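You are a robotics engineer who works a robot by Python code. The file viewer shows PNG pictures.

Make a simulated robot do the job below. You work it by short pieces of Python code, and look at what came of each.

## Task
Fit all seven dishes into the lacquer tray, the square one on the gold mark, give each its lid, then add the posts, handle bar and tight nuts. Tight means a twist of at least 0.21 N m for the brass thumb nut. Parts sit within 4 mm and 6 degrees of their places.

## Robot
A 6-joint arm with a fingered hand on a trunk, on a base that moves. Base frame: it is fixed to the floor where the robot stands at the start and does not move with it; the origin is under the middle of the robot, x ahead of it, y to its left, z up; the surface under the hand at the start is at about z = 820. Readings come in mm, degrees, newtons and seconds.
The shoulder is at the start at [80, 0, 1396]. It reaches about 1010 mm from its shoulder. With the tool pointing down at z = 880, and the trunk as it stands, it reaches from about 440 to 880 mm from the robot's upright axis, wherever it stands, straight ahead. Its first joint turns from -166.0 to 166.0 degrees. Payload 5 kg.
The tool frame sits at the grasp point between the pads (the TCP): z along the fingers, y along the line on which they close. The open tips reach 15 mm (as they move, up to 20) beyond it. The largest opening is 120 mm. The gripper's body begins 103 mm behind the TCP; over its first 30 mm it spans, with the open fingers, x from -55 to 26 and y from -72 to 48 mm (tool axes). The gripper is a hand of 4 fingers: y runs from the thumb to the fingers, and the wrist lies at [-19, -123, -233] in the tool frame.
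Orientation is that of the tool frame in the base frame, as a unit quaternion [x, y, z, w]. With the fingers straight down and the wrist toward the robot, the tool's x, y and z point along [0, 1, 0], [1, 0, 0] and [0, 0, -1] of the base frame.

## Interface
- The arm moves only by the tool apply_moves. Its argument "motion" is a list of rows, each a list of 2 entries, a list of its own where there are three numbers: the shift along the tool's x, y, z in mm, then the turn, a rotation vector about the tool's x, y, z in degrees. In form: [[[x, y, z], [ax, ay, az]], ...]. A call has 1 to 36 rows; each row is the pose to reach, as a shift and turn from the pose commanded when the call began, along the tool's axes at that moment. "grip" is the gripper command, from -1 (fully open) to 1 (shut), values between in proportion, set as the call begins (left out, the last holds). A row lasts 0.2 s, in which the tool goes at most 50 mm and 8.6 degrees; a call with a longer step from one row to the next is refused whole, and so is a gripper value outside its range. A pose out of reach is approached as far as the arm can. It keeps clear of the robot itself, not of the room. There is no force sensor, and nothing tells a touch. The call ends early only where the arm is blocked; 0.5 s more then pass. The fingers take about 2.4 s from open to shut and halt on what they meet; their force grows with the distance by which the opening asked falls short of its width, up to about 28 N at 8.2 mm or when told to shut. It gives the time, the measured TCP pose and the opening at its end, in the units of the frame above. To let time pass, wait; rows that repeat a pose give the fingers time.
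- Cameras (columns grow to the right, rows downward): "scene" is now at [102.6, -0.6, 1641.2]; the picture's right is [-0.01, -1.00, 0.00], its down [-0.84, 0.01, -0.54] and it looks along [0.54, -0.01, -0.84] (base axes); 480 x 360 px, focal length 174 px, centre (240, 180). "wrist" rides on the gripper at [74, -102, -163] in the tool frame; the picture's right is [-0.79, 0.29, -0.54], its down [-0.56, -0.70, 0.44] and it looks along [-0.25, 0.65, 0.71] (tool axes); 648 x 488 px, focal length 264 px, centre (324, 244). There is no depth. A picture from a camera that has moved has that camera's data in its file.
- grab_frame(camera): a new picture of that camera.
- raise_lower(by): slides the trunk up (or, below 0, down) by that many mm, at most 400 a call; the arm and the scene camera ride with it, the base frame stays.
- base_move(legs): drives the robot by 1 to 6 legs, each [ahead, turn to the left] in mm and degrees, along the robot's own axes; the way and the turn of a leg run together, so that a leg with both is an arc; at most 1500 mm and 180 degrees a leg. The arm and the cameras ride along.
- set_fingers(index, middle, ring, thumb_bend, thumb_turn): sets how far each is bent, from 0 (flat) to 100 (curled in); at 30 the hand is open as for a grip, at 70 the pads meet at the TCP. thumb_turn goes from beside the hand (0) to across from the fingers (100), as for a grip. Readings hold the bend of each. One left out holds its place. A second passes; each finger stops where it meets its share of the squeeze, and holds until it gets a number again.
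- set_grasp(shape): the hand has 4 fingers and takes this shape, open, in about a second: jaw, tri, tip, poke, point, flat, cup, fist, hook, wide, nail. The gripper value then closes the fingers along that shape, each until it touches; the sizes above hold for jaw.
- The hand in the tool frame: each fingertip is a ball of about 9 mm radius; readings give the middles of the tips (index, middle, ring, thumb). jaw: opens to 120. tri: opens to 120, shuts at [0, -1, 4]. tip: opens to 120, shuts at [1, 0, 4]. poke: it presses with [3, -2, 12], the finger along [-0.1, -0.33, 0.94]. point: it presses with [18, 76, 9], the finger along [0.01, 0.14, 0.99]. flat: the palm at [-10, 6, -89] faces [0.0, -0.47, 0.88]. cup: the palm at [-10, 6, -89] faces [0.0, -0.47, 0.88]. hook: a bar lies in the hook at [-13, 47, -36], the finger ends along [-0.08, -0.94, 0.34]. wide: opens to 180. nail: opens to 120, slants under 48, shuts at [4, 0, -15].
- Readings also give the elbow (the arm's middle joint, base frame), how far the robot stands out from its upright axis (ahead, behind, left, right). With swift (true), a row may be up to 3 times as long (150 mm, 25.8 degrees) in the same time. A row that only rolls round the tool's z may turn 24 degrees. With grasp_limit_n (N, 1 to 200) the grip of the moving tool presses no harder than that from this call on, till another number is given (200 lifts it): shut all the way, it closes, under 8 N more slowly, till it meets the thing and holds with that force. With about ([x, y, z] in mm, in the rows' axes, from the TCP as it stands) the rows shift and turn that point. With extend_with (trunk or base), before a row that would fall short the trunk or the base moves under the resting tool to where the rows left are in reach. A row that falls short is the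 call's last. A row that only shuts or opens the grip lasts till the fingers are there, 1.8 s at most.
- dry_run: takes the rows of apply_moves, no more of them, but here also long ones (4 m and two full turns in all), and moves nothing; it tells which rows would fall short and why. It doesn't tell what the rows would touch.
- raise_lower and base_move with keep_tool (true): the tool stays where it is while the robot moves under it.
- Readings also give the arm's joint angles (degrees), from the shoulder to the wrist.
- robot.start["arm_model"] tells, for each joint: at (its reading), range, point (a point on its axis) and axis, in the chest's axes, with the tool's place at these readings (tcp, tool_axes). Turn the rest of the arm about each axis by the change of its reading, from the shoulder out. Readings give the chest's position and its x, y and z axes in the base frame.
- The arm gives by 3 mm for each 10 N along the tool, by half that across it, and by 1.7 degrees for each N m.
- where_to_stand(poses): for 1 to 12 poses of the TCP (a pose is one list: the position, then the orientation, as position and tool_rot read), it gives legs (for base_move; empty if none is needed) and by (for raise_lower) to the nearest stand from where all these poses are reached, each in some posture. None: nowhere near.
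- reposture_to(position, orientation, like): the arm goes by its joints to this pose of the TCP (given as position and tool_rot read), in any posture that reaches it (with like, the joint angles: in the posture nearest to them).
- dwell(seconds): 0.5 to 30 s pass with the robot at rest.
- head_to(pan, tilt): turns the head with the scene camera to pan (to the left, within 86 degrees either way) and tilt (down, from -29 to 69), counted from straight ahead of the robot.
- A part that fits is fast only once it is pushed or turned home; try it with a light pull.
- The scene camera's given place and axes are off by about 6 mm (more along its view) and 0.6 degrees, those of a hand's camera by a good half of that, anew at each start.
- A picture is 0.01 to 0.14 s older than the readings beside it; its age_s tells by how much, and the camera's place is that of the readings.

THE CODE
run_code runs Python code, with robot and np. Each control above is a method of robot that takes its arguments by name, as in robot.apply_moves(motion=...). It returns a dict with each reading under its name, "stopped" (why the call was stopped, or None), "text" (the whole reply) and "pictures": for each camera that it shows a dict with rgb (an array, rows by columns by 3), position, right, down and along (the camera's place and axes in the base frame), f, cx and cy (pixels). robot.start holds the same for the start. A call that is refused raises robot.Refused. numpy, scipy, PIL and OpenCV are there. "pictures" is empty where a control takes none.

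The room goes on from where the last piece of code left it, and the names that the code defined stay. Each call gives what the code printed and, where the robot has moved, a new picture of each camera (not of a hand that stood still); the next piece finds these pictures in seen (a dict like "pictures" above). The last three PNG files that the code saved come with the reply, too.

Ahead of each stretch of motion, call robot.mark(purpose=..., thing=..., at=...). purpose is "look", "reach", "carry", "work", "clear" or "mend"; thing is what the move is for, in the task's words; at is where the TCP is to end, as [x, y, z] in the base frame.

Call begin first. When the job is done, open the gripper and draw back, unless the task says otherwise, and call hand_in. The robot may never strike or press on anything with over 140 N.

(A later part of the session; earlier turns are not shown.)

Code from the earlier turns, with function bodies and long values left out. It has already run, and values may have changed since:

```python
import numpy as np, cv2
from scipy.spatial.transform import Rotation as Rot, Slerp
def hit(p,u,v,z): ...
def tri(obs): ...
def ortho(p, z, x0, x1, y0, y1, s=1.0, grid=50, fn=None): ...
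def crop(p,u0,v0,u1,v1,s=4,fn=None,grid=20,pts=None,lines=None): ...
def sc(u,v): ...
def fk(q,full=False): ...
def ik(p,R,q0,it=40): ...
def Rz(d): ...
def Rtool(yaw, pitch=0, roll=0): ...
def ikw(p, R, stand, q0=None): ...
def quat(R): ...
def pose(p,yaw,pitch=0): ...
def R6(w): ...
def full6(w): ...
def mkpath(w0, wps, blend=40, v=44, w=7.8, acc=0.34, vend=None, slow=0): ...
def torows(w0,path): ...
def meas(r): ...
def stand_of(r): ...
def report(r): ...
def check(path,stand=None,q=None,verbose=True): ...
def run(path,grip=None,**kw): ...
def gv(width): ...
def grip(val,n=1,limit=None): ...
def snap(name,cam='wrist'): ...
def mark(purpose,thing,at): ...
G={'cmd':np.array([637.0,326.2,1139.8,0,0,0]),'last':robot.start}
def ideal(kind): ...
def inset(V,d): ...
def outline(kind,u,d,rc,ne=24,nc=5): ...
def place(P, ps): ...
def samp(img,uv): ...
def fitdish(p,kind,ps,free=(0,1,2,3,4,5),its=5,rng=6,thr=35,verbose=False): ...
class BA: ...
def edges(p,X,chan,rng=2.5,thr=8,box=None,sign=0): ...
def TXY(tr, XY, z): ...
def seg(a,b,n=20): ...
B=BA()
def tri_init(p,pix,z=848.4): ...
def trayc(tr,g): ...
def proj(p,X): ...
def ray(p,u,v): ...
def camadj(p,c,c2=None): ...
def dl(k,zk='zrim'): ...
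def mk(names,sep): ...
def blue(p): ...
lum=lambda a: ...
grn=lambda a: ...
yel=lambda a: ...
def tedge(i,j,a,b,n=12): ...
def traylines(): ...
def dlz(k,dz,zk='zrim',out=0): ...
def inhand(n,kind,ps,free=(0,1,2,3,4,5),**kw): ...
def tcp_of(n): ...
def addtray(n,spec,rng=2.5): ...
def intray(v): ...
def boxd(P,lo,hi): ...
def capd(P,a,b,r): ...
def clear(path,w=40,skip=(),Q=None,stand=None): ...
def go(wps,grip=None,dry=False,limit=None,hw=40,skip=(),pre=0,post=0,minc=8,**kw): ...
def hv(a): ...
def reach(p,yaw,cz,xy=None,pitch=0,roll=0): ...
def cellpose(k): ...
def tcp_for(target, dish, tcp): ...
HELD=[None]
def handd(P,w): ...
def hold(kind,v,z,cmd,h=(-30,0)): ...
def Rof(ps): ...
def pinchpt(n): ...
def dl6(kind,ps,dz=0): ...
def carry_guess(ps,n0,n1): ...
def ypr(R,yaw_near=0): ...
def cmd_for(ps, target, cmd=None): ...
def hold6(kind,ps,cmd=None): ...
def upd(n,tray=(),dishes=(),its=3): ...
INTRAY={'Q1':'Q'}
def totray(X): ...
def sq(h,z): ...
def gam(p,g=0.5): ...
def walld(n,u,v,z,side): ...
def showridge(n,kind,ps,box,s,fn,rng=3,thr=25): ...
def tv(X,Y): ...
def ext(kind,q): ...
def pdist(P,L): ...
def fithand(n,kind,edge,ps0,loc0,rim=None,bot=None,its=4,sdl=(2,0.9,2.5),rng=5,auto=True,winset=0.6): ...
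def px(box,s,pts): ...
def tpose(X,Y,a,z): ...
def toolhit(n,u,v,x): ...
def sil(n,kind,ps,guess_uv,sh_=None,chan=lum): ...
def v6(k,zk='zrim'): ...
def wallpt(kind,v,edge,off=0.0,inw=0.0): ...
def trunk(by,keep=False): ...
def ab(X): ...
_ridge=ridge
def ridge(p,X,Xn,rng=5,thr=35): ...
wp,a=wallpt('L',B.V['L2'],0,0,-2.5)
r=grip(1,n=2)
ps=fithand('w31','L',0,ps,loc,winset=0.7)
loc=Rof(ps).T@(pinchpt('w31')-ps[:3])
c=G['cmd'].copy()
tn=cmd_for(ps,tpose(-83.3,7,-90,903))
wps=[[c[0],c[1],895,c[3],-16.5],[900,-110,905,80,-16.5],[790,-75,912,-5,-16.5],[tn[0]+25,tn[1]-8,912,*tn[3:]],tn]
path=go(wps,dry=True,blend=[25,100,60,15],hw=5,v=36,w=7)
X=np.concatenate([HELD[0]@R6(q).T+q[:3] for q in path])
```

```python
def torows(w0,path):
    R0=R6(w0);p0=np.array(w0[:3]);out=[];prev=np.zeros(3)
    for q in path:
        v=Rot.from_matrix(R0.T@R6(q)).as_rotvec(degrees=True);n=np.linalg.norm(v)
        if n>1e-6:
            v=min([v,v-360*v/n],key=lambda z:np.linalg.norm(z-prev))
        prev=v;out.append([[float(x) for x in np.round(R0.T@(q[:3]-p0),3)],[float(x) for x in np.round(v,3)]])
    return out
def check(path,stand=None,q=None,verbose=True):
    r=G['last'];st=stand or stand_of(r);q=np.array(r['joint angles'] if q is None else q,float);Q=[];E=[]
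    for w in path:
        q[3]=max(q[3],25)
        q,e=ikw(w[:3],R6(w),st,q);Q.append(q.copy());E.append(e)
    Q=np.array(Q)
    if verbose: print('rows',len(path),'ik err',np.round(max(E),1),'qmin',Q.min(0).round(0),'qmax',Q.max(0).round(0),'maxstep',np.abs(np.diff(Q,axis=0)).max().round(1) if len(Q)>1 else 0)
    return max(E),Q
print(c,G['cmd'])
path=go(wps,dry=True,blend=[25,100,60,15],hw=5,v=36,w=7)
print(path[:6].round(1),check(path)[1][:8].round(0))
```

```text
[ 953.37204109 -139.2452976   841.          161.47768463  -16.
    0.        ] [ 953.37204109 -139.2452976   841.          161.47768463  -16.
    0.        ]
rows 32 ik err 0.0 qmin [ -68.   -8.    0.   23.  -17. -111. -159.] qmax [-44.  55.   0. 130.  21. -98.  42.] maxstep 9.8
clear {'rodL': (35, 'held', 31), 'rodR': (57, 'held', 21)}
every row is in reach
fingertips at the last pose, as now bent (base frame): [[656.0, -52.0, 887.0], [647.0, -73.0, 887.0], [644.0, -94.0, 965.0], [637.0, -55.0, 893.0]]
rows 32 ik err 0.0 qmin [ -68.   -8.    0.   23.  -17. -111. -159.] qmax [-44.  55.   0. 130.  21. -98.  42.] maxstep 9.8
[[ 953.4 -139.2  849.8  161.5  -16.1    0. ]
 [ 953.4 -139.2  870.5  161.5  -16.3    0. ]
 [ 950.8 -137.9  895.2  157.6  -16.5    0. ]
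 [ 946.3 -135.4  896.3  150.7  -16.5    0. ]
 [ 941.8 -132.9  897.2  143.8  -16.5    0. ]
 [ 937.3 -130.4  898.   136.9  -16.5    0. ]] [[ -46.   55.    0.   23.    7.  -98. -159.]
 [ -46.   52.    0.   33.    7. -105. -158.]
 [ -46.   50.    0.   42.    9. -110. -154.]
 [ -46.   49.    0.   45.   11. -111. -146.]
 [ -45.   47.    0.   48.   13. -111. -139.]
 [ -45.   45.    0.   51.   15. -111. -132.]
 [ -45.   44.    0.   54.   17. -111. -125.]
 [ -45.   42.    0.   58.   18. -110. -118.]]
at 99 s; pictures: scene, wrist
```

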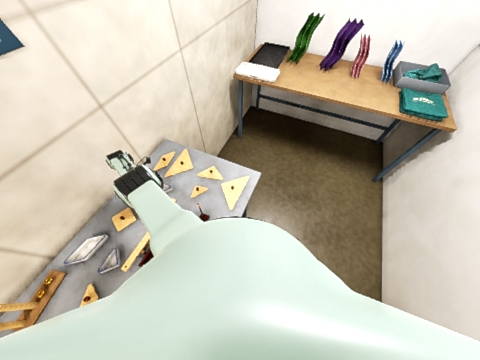

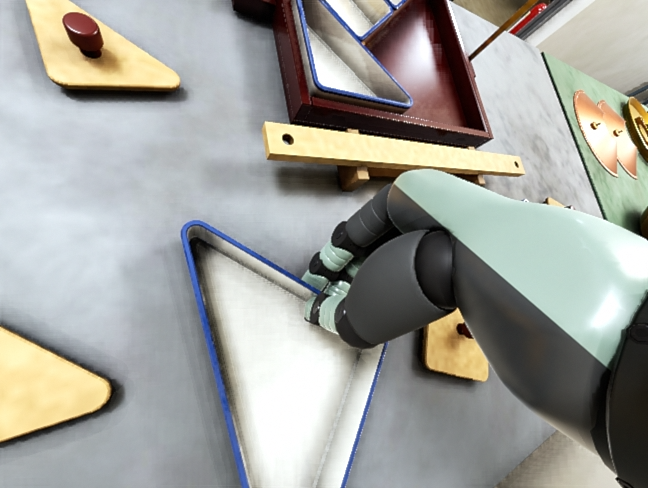

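```python
wps=[[c[0],c[1],898,c[3],-18.5],[900,-110,910,80,-18.5],[790,-75,915,-5,-18],[tn[0]+25,tn[1]-8,914,*tn[3:]],tn]
r=go(wps,blend=[25,100,60,15],hw=5,v=36,w=7);print(r['fingertips'])
p=snap('w32');B.cam('w32')
psB=fithand('w32','L',0,carry_guess(ps,'w31','w32'),loc,winset=0.7,rng=5);ext('L',psB)
crop(B.cam('w32'),0,0,648,488,2,'a.png',grid=50,lines=[dl6('L',psB),sq(B.V['tg'][0],B.V['tg'][1])]+[dl(k,'ztr') for k in('Q4','LA','M4')])
```

```text
rows 32 ik err 0.0 qmin [ -68.   -8.    0.   25.  -17. -112. -159.] qmax [-45.  54.   0. 130.  19. -99.  42.] maxstep 11.3
clear {'rodL': (35, 'held', 31), 'rodR': (56, 'held', 21)}
t 106.3 pos [646.4 -60.2 890.6] err [-2.1 -0.3 -3.6] roterr [-0.17  0.04  0.04] w 0.0 q [-67.8, -8.8, 0.0, 130.0, -17.5, -107.1, 42.1] chest [270.8, -108.2, 1415.9] stopped None
[[12.0, 5.5, 5.0], [-10.8, 5.4, 4.7], [-33.7, -5.0, -77.7], [0.8, -10.6, 3.5]]
dish [590.6, -32.1, 898.9, -69.0, -1.2, -1.9] sd [0.7, 0.3, 0.8, 0.2, 1.3, 1.0] n 49 rms 0.2 pinch along/out/z [ 1.2 -0.1 -0.1] tilt(fwd-down,roll) [-2.2 -0.2] tray [-86.3   4.9 -90.6]
bottom minX [-127.9  -95.   866.4] maxX [ -5.    4.6 872.4] minY [-119.1 -107.7  866.3] maxY [-116.8  119.5  871.5] z 866.2 872.5
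at 106 s; pictures: scene, wrist, a.png
```

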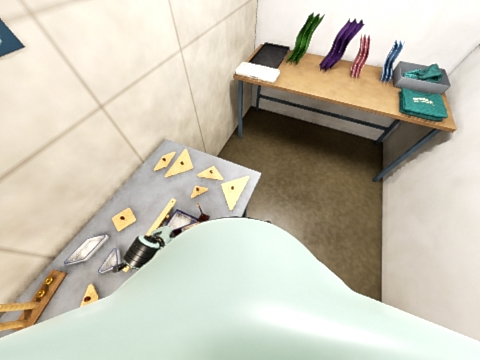

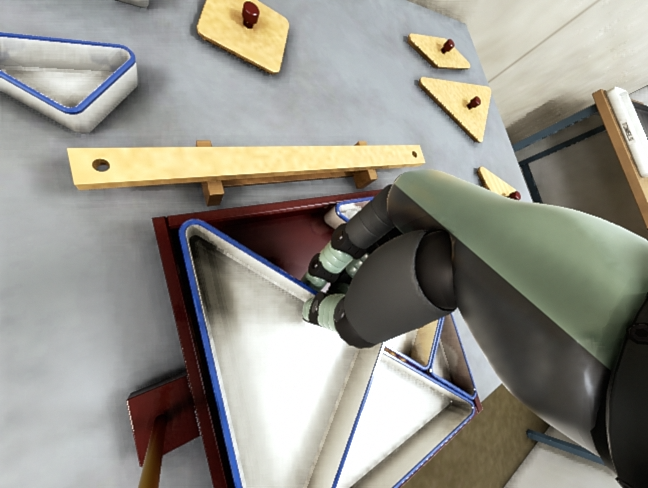

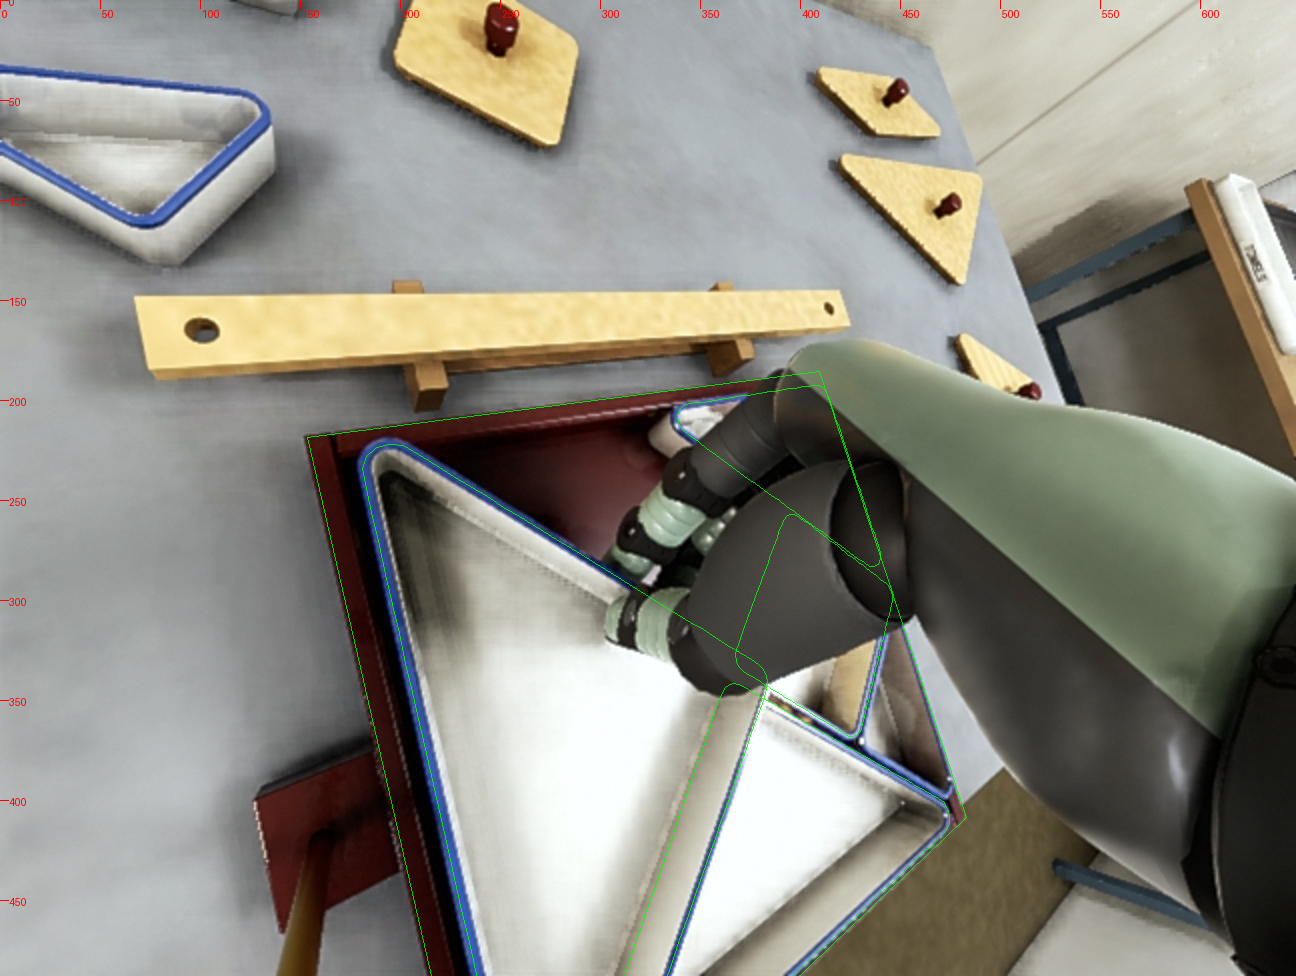

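```python
upd('w32',[(3,0,.62,.97),(0,1,.15,.5),(2,3,.03,.3)],['s2'],2)
psB=fithand('w32','L',0,psB,loc,winset=0.7,rng=2.5);hold6('L',psB)
t1=cmd_for(psB,tpose(-83.3,7,-90,897));t2=cmd_for(psB,tpose(-83.3,7,-90,866.5));t3=cmd_for(psB,tpose(-87.3,0.5,-90,863.8));print(t1,t3)
r=go([t1,t2,t3],hw=5,blend=3,vend=6,slow=45,w=30)
p=snap('w33');upd('w33',[(3,0,.62,.97),(0,1,.15,.5)],['s2'],2)
psC=fithand('w33','L',0,carry_guess(psB,'w32','w33'),loc,winset=0.7,rng=3);ext('L',psC)
crop(B.cam('w33'),110,130,560,488,3,'a.png',grid=50,lines=[dl6('L',psC),sq(B.V['tg'][0],B.V['tg'][1])]+[dl(k,'ztr') for k in('LA',)])
```

```text
{'w32:e30_0.62': (10, 0.45), 'w32:e01_0.15': (10, 0.28), 'w32:e23_0.03': (8, 1.02), 'w32:s2': (66, 0.12)}
noise [ 0.29  0.18  0.09 -0.11  0.23 -0.06] tcp [646.8 -59.7 892.8] cal [-1.84  0.5  -0.79 -0.16  0.15 -0.43] z [849.5] [863.5] tray [ 617.8 -114.2   21.6]
dish [590.1, -33.1, 899.3, -69.1, -1.5, -1.7] sd [0.7, 0.3, 0.8, 0.2, 1.3, 1.0] n 49 rms 0.2 pinch along/out/z [ 1.1 -0.1 -0.1] tilt(fwd-down,roll) [-2.2 -0.6] tray [-85.5   4.1 -90.7]
[ 6.52146482e+02 -6.00947541e+01  8.89387245e+02 -2.51597458e+01
 -1.80794332e+01 -4.75063427e-01] [ 6.44630546e+02 -5.87678368e+01  8.56187245e+02 -2.51597458e+01
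 -1.80794332e+01 -4.75063427e-01]
rows 8 ik err 0.0 qmin [ -66.  -10.    0.  125.  -15. -107.   40.] qmax [ -65.   -8.    0.  129.  -14. -102.   42.] maxstep 1.0
clear {'rodL': (32, 'held', 7)}
t 108.3 pos [643.8 -59.4 855.9] err [-0.8 -0.6 -0.3] roterr [-0.33 -0.01 -0.09] w 0.0 q [-66.4, -10.6, 0.0, 125.3, -14.8, -101.7, 42.7] chest [270.6, -108.3, 1415.9] stopped None
{'w33:e30_0.62': (10, 0.74), 'w33:e01_0.15': (10, 0.32), 'w33:s2': (39, 0.38)}
noise [-0.4   0.04  0.4  -0.09  0.08 -0.08] tcp [643.6 -59.3 855.8] cal [-1.88  0.52 -0.8  -0.16  0.16 -0.44] z [849.6] [863.5] tray [ 617.8 -114.2   21.6]
dish [587.7, -33.6, 868.9, -69.2, 0.8, 2.2] sd [1.0, 0.5, 1.2, 0.2, 1.3, 2.4] n 44 rms 0.26 pinch along/out/z [ 0.9  0.7 -2. ] tilt(fwd-down,roll) [ 2.3 -0.2] tray [-86.    1.7 -90.8]
bottom minX [-129.6  -99.5  844.1] maxX [-6.300e+00 -4.000e-01  8.378e+02] minY [-120.9 -112.2  844.2] maxY [-117.6  114.9  837.3] z 837.2 844.3
at 108 s; pictures: scene, wrist, a.png
```

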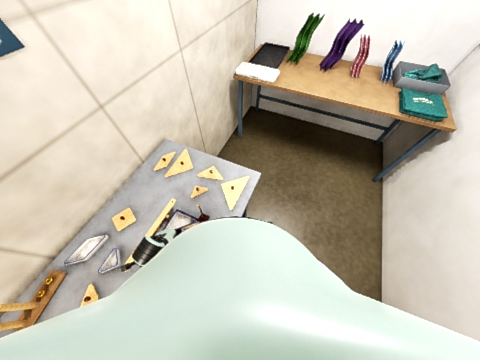

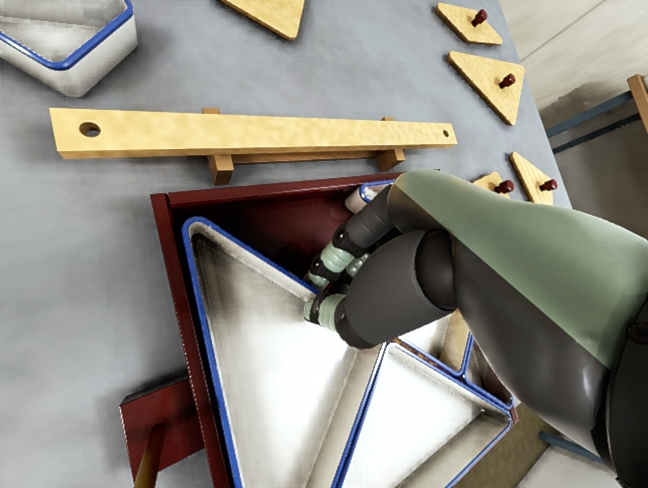

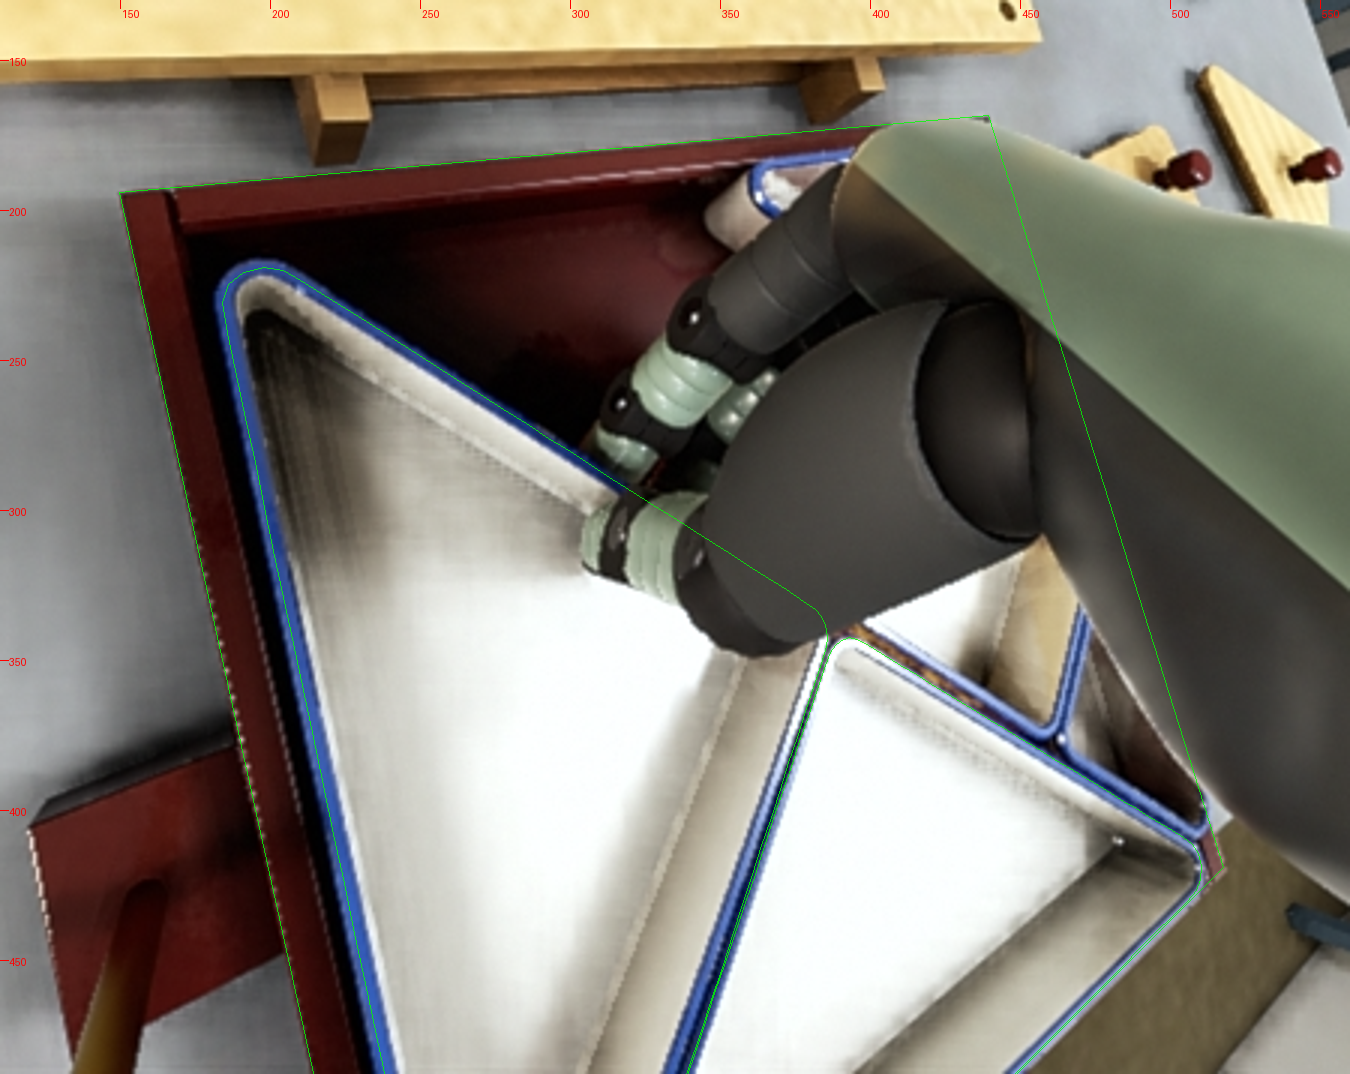

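```python
t=G['cmd'].copy();t[:3]+=tv(-0.8,-1.0)+[0,0,-2.7];t[3]+=0.4;t[4]+=0.8
r=go([t],hw=5,acc=0.05)
HELD[0]=None
c=G['cmd'].copy();mark('clear','large triangle dish',[c[0]+40,c[1],925])
r=go([[c[0]+2,c[1]-1,895,*c[3:]],[c[0]+45,c[1]+5,925,c[3]+8,-12,0]],grip=gv(20),pre=4,hw=20,blend=20)
p=snap('w34')
B.var('LB',cellpose('Ll'));INTRAY['LB']='Ll';B.var('LA2',B.V['LA'].copy());INTRAY['LA2']='Ln'
upd('w34',[(3,0,.6,.97),(0,1,.1,.4)],['LB','LA2','s2'],3)
crop(B.cam('w34'),0,100,560,488,2.5,'a.png',grid=50,lines=[sq(B.V['tg'][0],B.V['tg'][1])]+[dl(k,'ztr') for k in('LA2','LB','Q4')])
```

```text
rows 2 ik err 0.0 qmin [ -66.  -11.    0.  125.  -15. -101.   43.] qmax [ -66.  -11.    0.  125.  -15. -100.   43.] maxstep 0.5
clear {'rodL': (31, 'held', 1)}
t 109.0 pos [642.2 -58.3 852.1] err [-1.2  0.1 -1.4] roterr [-0.33  0.01 -0.04] w 0.0 q [-67.0, -11.0, 0.0, 125.2, -15.3, -100.7, 43.0] chest [270.7, -108.4, 1416.0] stopped None
rows 9 ik err 0.0 qmin [ -67.  -11.    0.  125.  -16. -107.   31.] qmax [ -65.   -4.    0.  130.  -15. -100.   43.] maxstep 4.6
clear {'rodL': (55, 'cam', 0)}
t 112.1 pos [686.5 -55.4 921.5] err [-1.9 -2.  -3.5] roterr [-0.21  0.1  -0.14] w 20.2 q [-65.5, -4.4, 0.0, 130.5, -16.0, -105.5, 31.3] chest [270.8, -108.3, 1415.9] stopped None
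{'w34:e30_0.6': (11, 0.53), 'w34:e01_0.1': (9, 0.24), 'w34:LB': (49, 0.65), 'w34:LA2': (19, 0.51), 'w34:s2': (87, 0.18)}
noise [-0.49  0.73  1.39  0.1  -0.05  0.1 ] tcp [687.1 -55.5 919.8] cal [-2.    0.66 -0.74 -0.14  0.17 -0.45] z [849.4] [863.5] tray [ 617.8 -114.2   21.6]
LB [-86.7   0.3 -90.2] want [-86.8   0.  -90. ]
LA2 [ -1.  -84.1   0.8] want [  0.  -86.8   0. ]
at 112 s; pictures: scene, wrist, a.png
```

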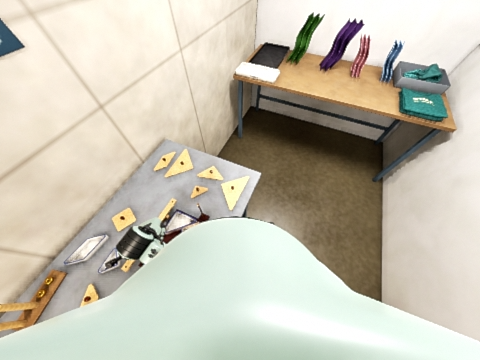

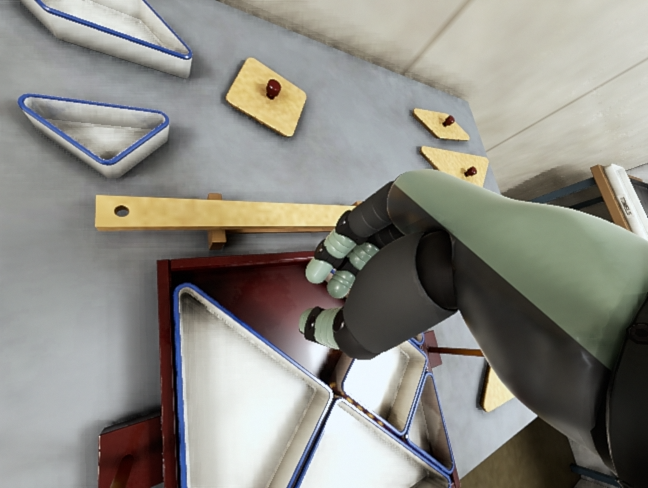

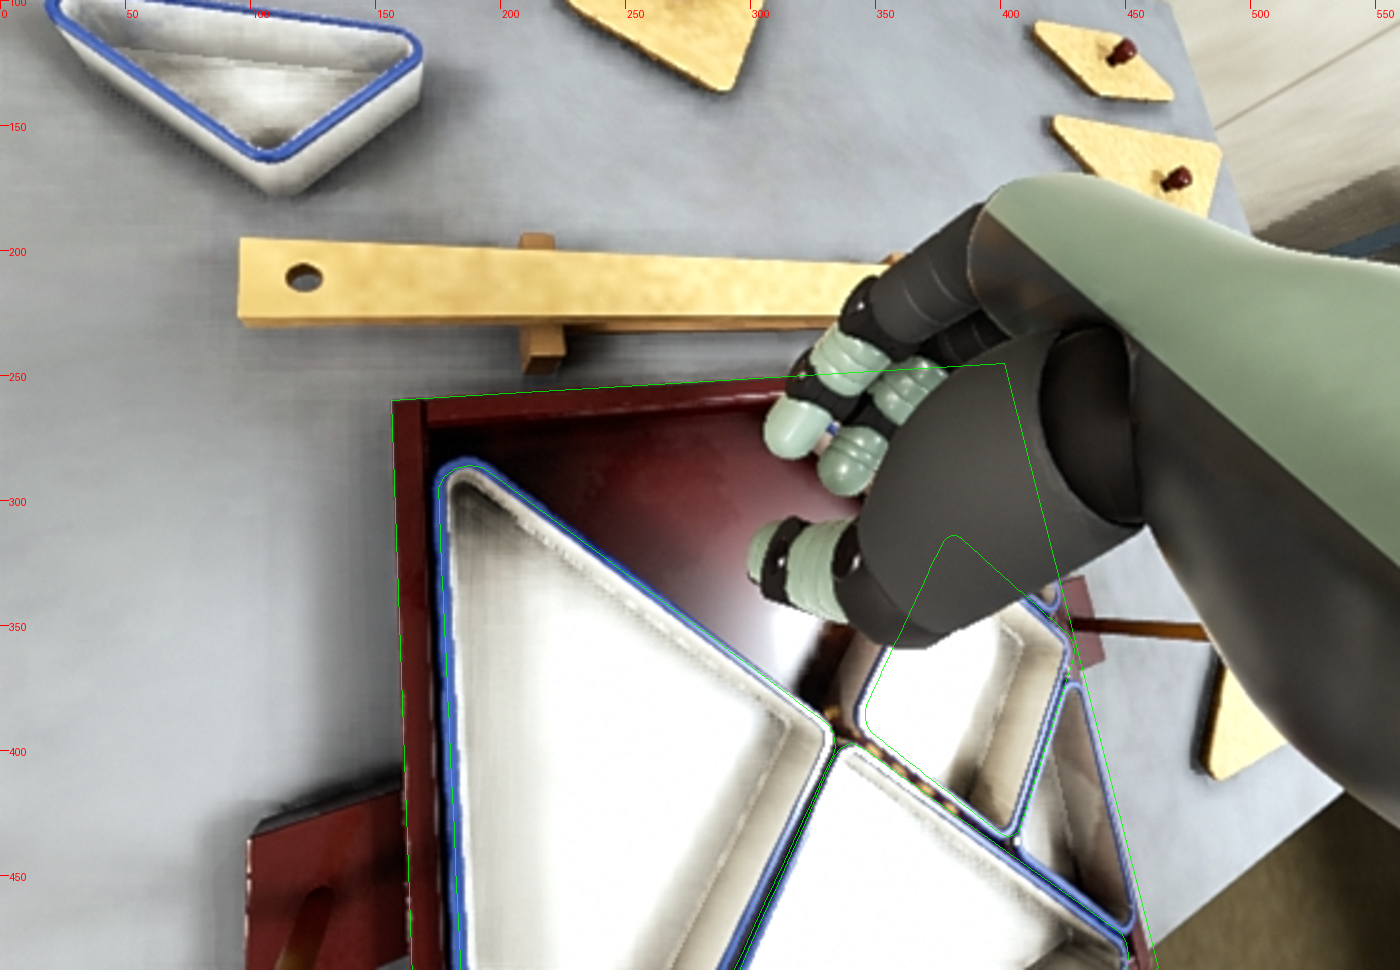

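```python
B.blocks.pop('w34:LA2');upd('w34',[],['P0','s2'],2)
wp,a=wallpt('s',B.V['s2'],1,0,-2.0);print(wp,a)
mark('reach','small triangle dish',[*wp,841])
r=go([[*(wp+[-8,-15]),905,a-3,-8],[*wp,876,a,-8]],grip=gv(17),hw=20,blend=30)
p=snap('w35');upd('w35',[],['s2','P0'],2)
crop(B.cam('w35'),0,0,648,488,2,'a.png',grid=50,lines=[dl('s2'),dl('P0')]);print(wallpt('s',B.V['s2'],1,0,-2.0),r['fingertips'])
```

```text
{'w34:e30_0.6': (11, 0.53), 'w34:e01_0.1': (9, 0.24), 'w34:LB': (49, 0.62), 'w34:s2': (87, 0.18), 'w34:P0': (55, 0.17)}
noise [-0.41  0.8   1.55  0.11 -0.09  0.12] tcp [687.2 -55.5 919.6] cal [-1.97  0.65 -0.74 -0.14  0.16 -0.45] z [849.4] [863.6] tray [ 617.8 -114.2   21.6]
[817.40642377 154.35297851] 25.677427076075787
rows 9 ik err 0.0 qmin [ -76.   -3.    0.   93.  -16. -105.    6.] qmax [-66.  18.   0. 129.  -3. -82.  30.] maxstep 6.4
clear {'rodL': (33, 'arm', 8)}
t 114.4 pos [817.3 153.3 874.2] err [-0.1 -1.1 -1.8] roterr [-0.53  0.03 -0.16] w 17.1 q [-76.4, 17.8, 0.0, 92.9, -3.8, -82.2, 6.4] chest [270.8, -108.1, 1415.9] stopped None
{'w35:s2': (68, 0.28), 'w35:P0': (59, 0.14)}
noise [ 0.22  0.54 -0.65 -0.14  0.03 -0.  ] tcp [817.4 153.2 874.2] cal [-2.05  0.71 -0.77 -0.14  0.15 -0.45] z [849.2] [863.3] tray [ 617.8 -114.2   21.6]
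(array([817.5083565 , 154.51684293]), np.float64(25.679548219792423)) [[12.2, 18.1, 5.6], [-11.6, 17.4, 5.0], [-33.7, -8.7, -65.2], [0.1, -19.3, 3.3]]
at 114 s; pictures: scene, wrist, a.png
```

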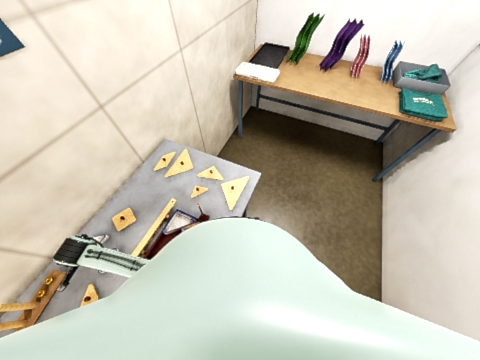

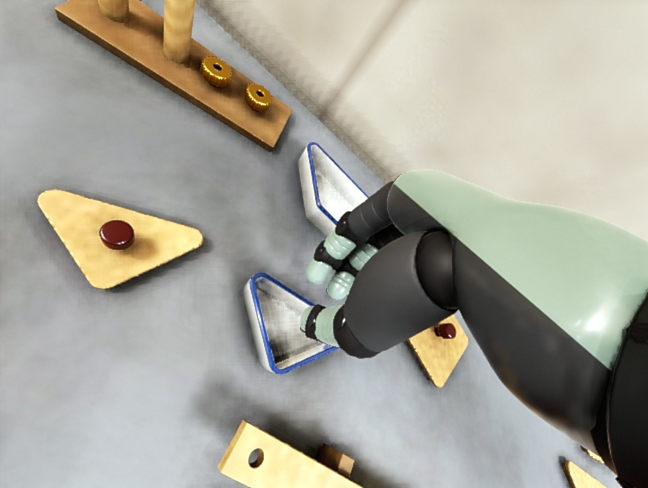

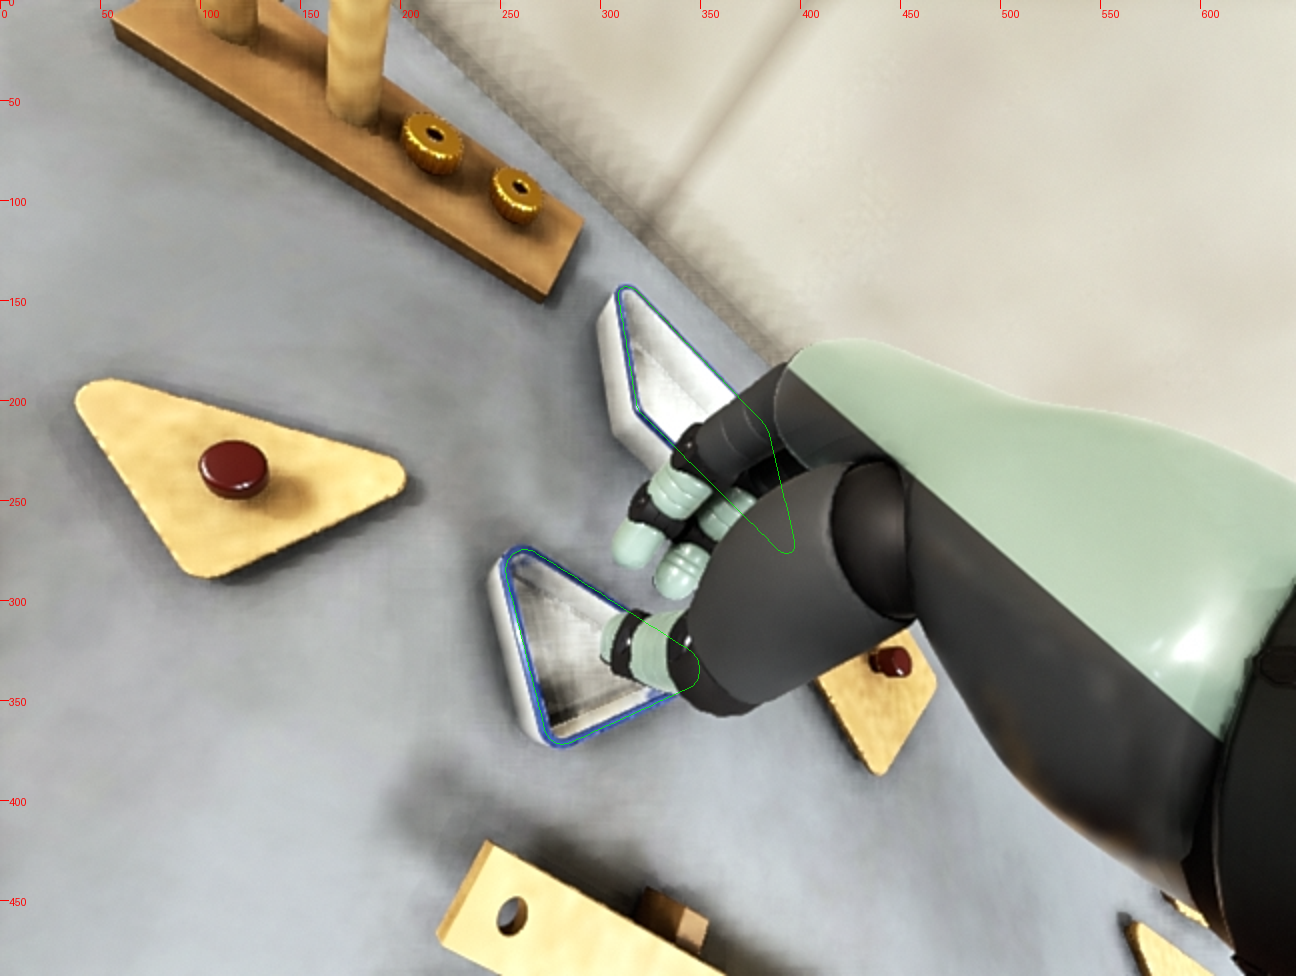

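```python
wp,a=wallpt('s',B.V['s2'],1,0,-2.0)
r=go([[wp[0],wp[1]+1,843.5,a,-8]],vend=12,slow=20,hw=20,minc=12)
r=grip(1,n=2);print(r['fingertips'])
p=snap('w36');upd('w36',[],['P0'],1)
ps=v6('s2');loc=Rof(ps).T@(pinchpt('w36')-ps[:3]);print(loc)
ps=fithand('w36','s',1,ps,loc,winset=0.7);loc=Rof(ps).T@(pinchpt('w36')-ps[:3])
hold6('s',ps)
tn=cmd_for(ps,tpose(0.6,50,180,903));print(tn)
c=G['cmd'].copy();mark('carry','small triangle dish',[tn[0]-6,tn[1]-3,856])
r=go([[c[0],c[1],905,*c[3:]],[tn[0]+10,tn[1]+15,915,*tn[3:]],tn],blend=[30,25],hw=5);print(r['fingertips'])
p=snap('w37');upd('w37',[(3,0,.6,.97),(0,1,.1,.4)],['LB'],2)
psB=fithand('w37','s',1,carry_guess(ps,'w36','w37'),loc,winset=0.7,rng=3);ext('s',psB)
crop(B.cam('w37'),120,170,480,488,3.5,'a.png',grid=50,lines=[dl6('s',psB),dl6('s',psB,-29),sq(B.V['tg'][0],B.V['tg'][1])]+[dl(k,'ztr') for k in('Q4','LB')])
```

```text
rows 4 ik err 0.0 qmin [-76.  17.   0.  89.  -3. -81.   6.] qmax [-76.  18.   0.  92.  -3. -77.   6.] maxstep 1.6
clear {'rodL': (22, 'arm', 3)}
t 115.6 pos [816.6 157.  842.2] err [-0.9  1.5 -1.3] roterr [-0.37  0.06 -0.27] w 17.1 q [-76.7, 17.1, 0.0, 88.4, -4.0, -77.0, 7.2] chest [270.8, -108.2, 1415.9] stopped None
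t 117.3 pos [816.6 157.  842.1] err [-0.9  1.5 -1.4] roterr [-0.43 -0.03 -0.26] w 1.0 q [-76.7, 17.0, 0.0, 88.5, -4.0, -76.9, 7.2] chest [270.9, -108.2, 1415.9] stopped None
[[10.4, 7.9, 3.6], [-12.5, 6.7, 3.7], [-32.9, -7.8, -73.9], [0.1, -8.9, 2.0]]
{'w36:P0': (55, 0.18)}
noise [-0.18  0.34  0.27 -0.11 -0.07 -0.03] tcp [817.5 156.4 842.3] cal [-2.03  0.71 -0.76 -0.15  0.14 -0.46] z [849.2] [863.3] tray [ 617.8 -114.2   21.6]
[-20.52121955  -1.16891012  -9.59772553]
dish [801.7, 147.8, 852.1, -157.2, -3.7, 8.0] sd [0.4, 0.3, 0.7, 0.5, 1.0, 1.1] n 71 rms 0.33 pinch along/out/z [-0.1 -0.7 -0.2] tilt(fwd-down,roll) [8.8 0.2] tray [-175.7  267.6 -178.8]
[ 6.81429635e+02 -8.84525182e+01  8.97210245e+02  2.44902073e+01
  8.35704490e-01 -1.49588607e-01]
rows 11 ik err 0.0 qmin [-76. -16.   0.  90.  -3. -88. -21.] qmax [-45.  18.   0. 133.  14. -78.   6.] maxstep 7.7
clear {'rodL': (25, 'arm', 0)}
t 120.1 pos [682.4 -90.4 896.2] err [ 1.  -1.9 -1. ] roterr [-0.2  -0.   -0.15] w 1.1 q [-45.3, -16.2, 0.0, 132.4, 13.8, -81.0, -20.9] chest [270.6, -108.4, 1415.9] stopped None
[[10.8, 8.0, 4.4], [-12.5, 6.7, 3.7], [-33.5, -5.3, -76.9], [0.1, -8.9, 2.0]]
{'w37:e30_0.6': (11, 0.14), 'w37:e01_0.1': (9, 0.82), 'w37:LB': (65, 0.26)}
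noise [ 0.33 -0.32 -1.08 -0.   -0.07 -0.02] tcp [681.1 -90.1 898. ] cal [-1.89  0.61 -0.84 -0.16  0.12 -0.45] z [849.3] [863.2] tray [ 617.8 -114.1   21.6]
LB [-86.7   0.4 -90.3] want [-86.8   0.  -90. ]
dish [664.0, -99.6, 905.3, -156.8, 1.4, 1.1] sd [0.5, 0.3, 0.7, 0.6, 1.0, 1.1] n 60 rms 0.37 pinch along/out/z [-0.  -0.3 -0.4] tilt(fwd-down,roll) [0.4 1.7] tray [   3.6   48.3 -178.5]
bottom minX [-46.3  57.6 877.7] maxX [ 51.1  60.2 874.8] minY [  3.7  10.8 876.7] maxY [ 41.   68.8 875. ] z 874.8 877.7
at 120 s; pictures: scene, wrist, a.png
```

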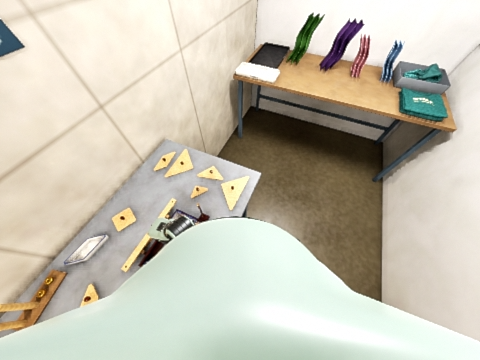

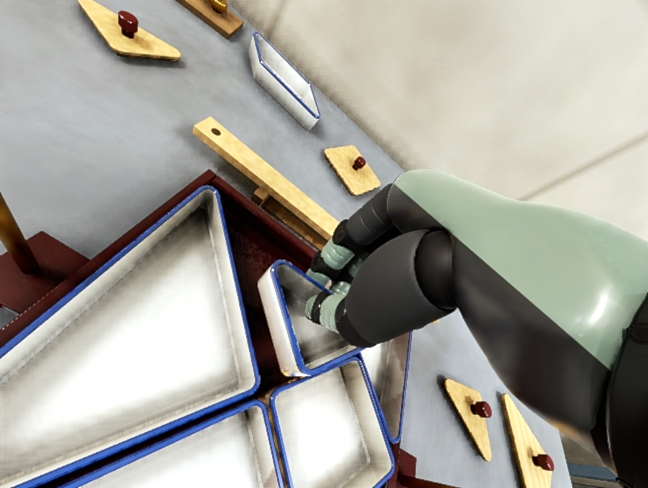

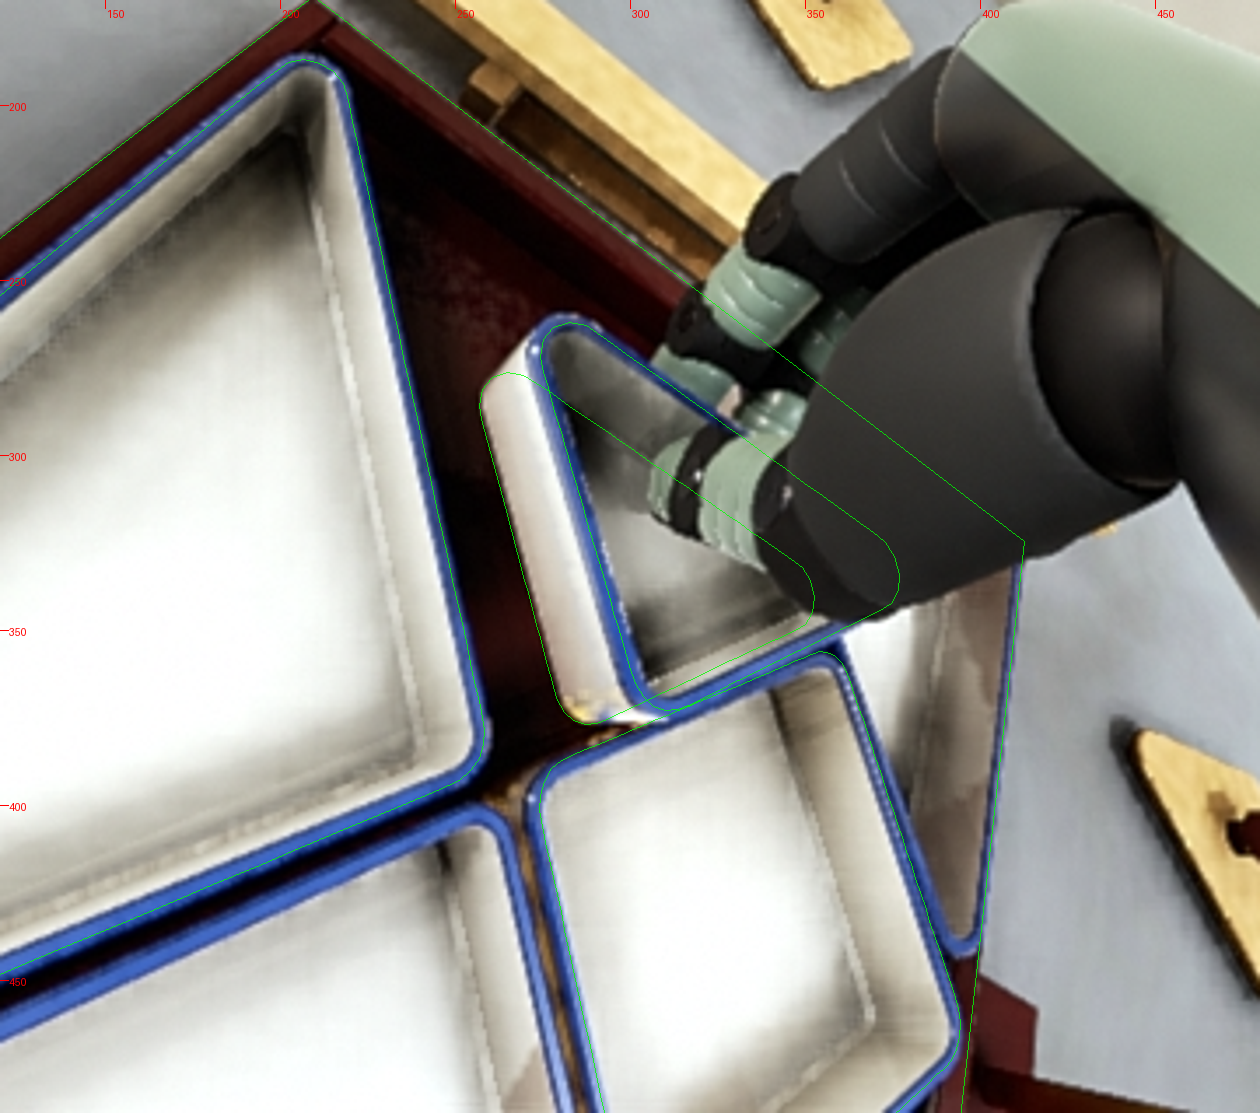

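```python
hold6('s',psB)
t1=cmd_for(psB,tpose(0.6,50,180,897));t2=cmd_for(psB,tpose(0.6,50,180,866));t3=cmd_for(psB,tpose(0.6,42,180,863.0));print(t1,t3)
r=go([t1,t2,t3],hw=5,blend=3,vend=7,slow=48,w=30)
p=snap('w38');upd('w38',[(3,0,.6,.97),(0,1,.1,.4)],['LB'],2)
psC=fithand('w38','s',1,carry_guess(psB,'w37','w38'),loc,winset=0.7,rng=2);ext('s',psC)
crop(B.cam('w38'),170,140,470,460,3.5,'a.png',grid=50,lines=[dl6('s',psC),sq(B.V['tg'][0],B.V['tg'][1])]+[dl(k,'ztr') for k in('Q4','LB')])
```

```text
[682.35596669 -85.73261678 888.94533202  22.97957893   1.27492478
  -1.8522653 ] [674.9194443  -88.68187681 854.94533202  22.97957893   1.27492478
  -1.8522653 ]
rows 7 ik err 0.0 qmin [-48. -20.   0. 127.  10. -78. -20.] qmax [-47. -17.   0. 132.  11. -71. -19.] maxstep 1.8
clear {'rodL': (65, 'cam', 5)}
t 121.9 pos [676.2 -87.3 855.4] err [1.3 1.4 0.5] roterr [-0.28  0.27  0.03] w 1.1 q [-48.3, -19.3, 0.0, 127.5, 10.3, -71.6, -19.4] chest [270.8, -108.3, 1415.9] stopped None
{'w38:e30_0.6': (11, 0.21), 'w38:e01_0.1': (9, 0.68), 'w38:LB': (57, 0.26)}
noise [ 0.29 -0.25 -1.75 -0.   -0.03 -0.05] tcp [677.4 -87.  857.3] cal [-1.76  0.49 -1.04 -0.16  0.11 -0.46] z [849.4] [863.3] tray [ 617.9 -114.1   21.6]
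LB [-86.5   0.7 -90.3] want [-86.8   0.  -90. ]
dish [659.3, -95.6, 866.0, -158.9, -2.3, -0.5] sd [0.5, 0.3, 0.7, 0.5, 1.1, 1.1] n 54 rms 0.37 pinch along/out/z [-0.2  0.1 -1.5] tilt(fwd-down,roll) [ 0.5 -2.3] tray [  -2.    45.4 -180.5]
bottom minX [-49.4  56.5 835. ] maxX [ 48.1  55.7 839. ] minY [ -1.1   7.9 837.3] maxY [-39.5  65.3 835.3] z 835.0 839.0
at 122 s; pictures: scene, wrist, a.png
```

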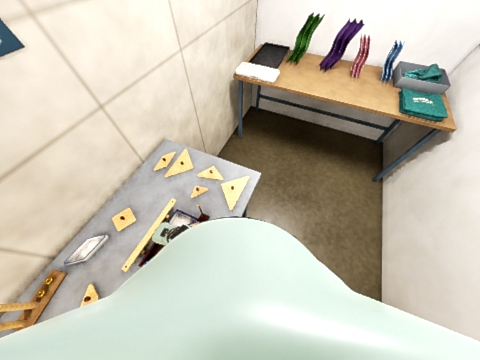

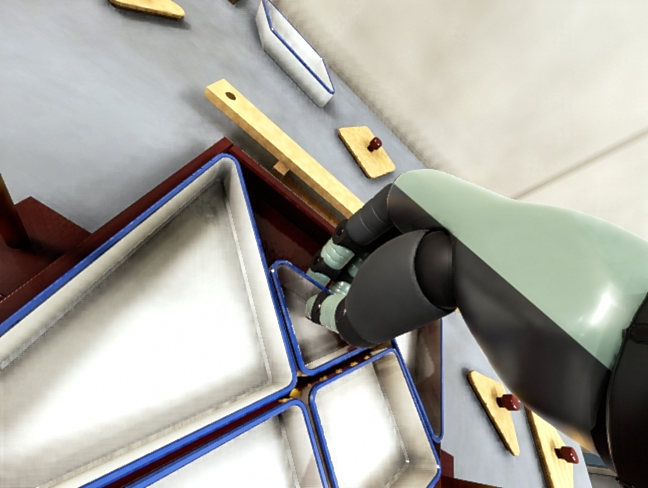

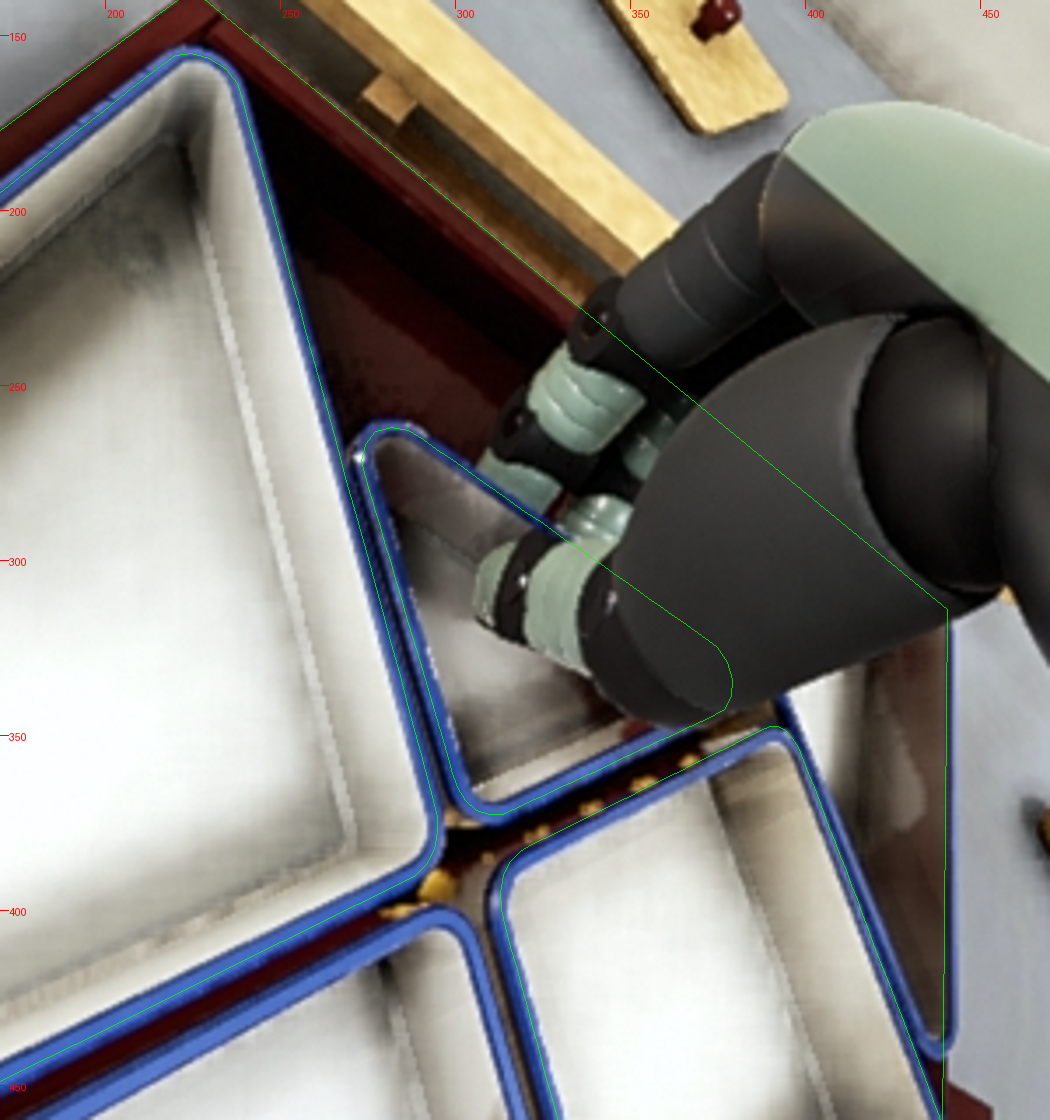

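```python
t=G['cmd'].copy();t[:3]+=tv(2.6,-3.4)+[0,0,-2.3];t[5]+=1
r=go([t],hw=5,acc=0.05)
HELD[0]=None
c=G['cmd'].copy();mark('clear','small triangle dish',[c[0]+20,c[1]+10,925])
r=go([[c[0],c[1],895,*c[3:]],[c[0]+25,c[1]+20,925,c[3]-2,-4,0]],grip=gv(17),pre=4,hw=20,blend=20)
p=snap('w39')
B.var('sC',cellpose('s2'));INTRAY['sC']='s2';B.var('LB2',B.V['LB'].copy());INTRAY['LB2']='Ll';B.var('Q5',B.V['Q4'].copy());INTRAY['Q5']='Q'
upd('w39',[(3,0,.6,.97),(0,1,.05,.3)],['LB2','LA2','sC','Q5','P0'],3)
crop(B.cam('w39'),60,130,480,488,3,'a.png',grid=50,lines=[sq(B.V['tg'][0],B.V['tg'][1])]+[dl(k,'ztr') for k in('LA2','LB2','Q5','sC','M4')])
```

```text
rows 2 ik err 0.0 qmin [-46. -20.   0. 127.  12. -71. -22.] qmax [-46. -20.   0. 127.  13. -71. -21.] maxstep 0.8
clear {'rodL': (71, 'cam', 0)}
t 122.2 pos [676.  -87.4 855.4] err [3.3 5.  2.8] roterr [-1.2  -0.12  0.11] w 1.1 q [-48.2, -19.3, 0.0, 127.5, 10.3, -71.6, -19.4] chest [270.6, -108.4, 1415.9] stopped None
rows 9 ik err 0.0 qmin [-51. -20.   0. 127.   7. -92. -22.] qmax [-46.  -9.   0. 133.  13. -71. -11.] maxstep 7.6
clear {'rodL': (73, 'cam', 0)}
t 125.3 pos [701.2 -65.2 926.9] err [3.5 7.2 1.9] roterr [-1.26 -0.36 -0.06] w 16.5 q [-53.8, -8.1, 0.0, 132.8, 4.9, -92.1, -9.7] chest [270.3, -108.4, 1415.9] stopped None
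{'w39:e30_0.6': (11, 0.37), 'w39:e01_0.05': (6, 0.21), 'w39:LB2': (52, 0.22), 'w39:LA2': (10, 1.07), 'w39:sC': (73, 0.25), 'w39:Q5': (52, 0.34), 'w39:P0': (56, 0.11)}
noise [ 0.72  0.03  0.06 -0.11  0.06 -0.06] tcp [701.1 -65.2 927.9] cal [-1.68  0.46 -1.07 -0.17  0.1  -0.46] z [849.5] [863.3] tray [ 617.8 -114.1   21.6]
LB2 [-86.8   0.8 -90.2] want [-86.8   0.  -90. ]
LA2 [ -1.1 -82.1   0.9] want [  0.  -86.8   0. ]
sC [ -1.4  46.2 181.9] want [  0.   43.4 180. ]
Q5 [ 67.3  -0.2 -46.2] want [ 65.1   0.  -45. ]
at 125 s; pictures: scene, wrist, a.png
```

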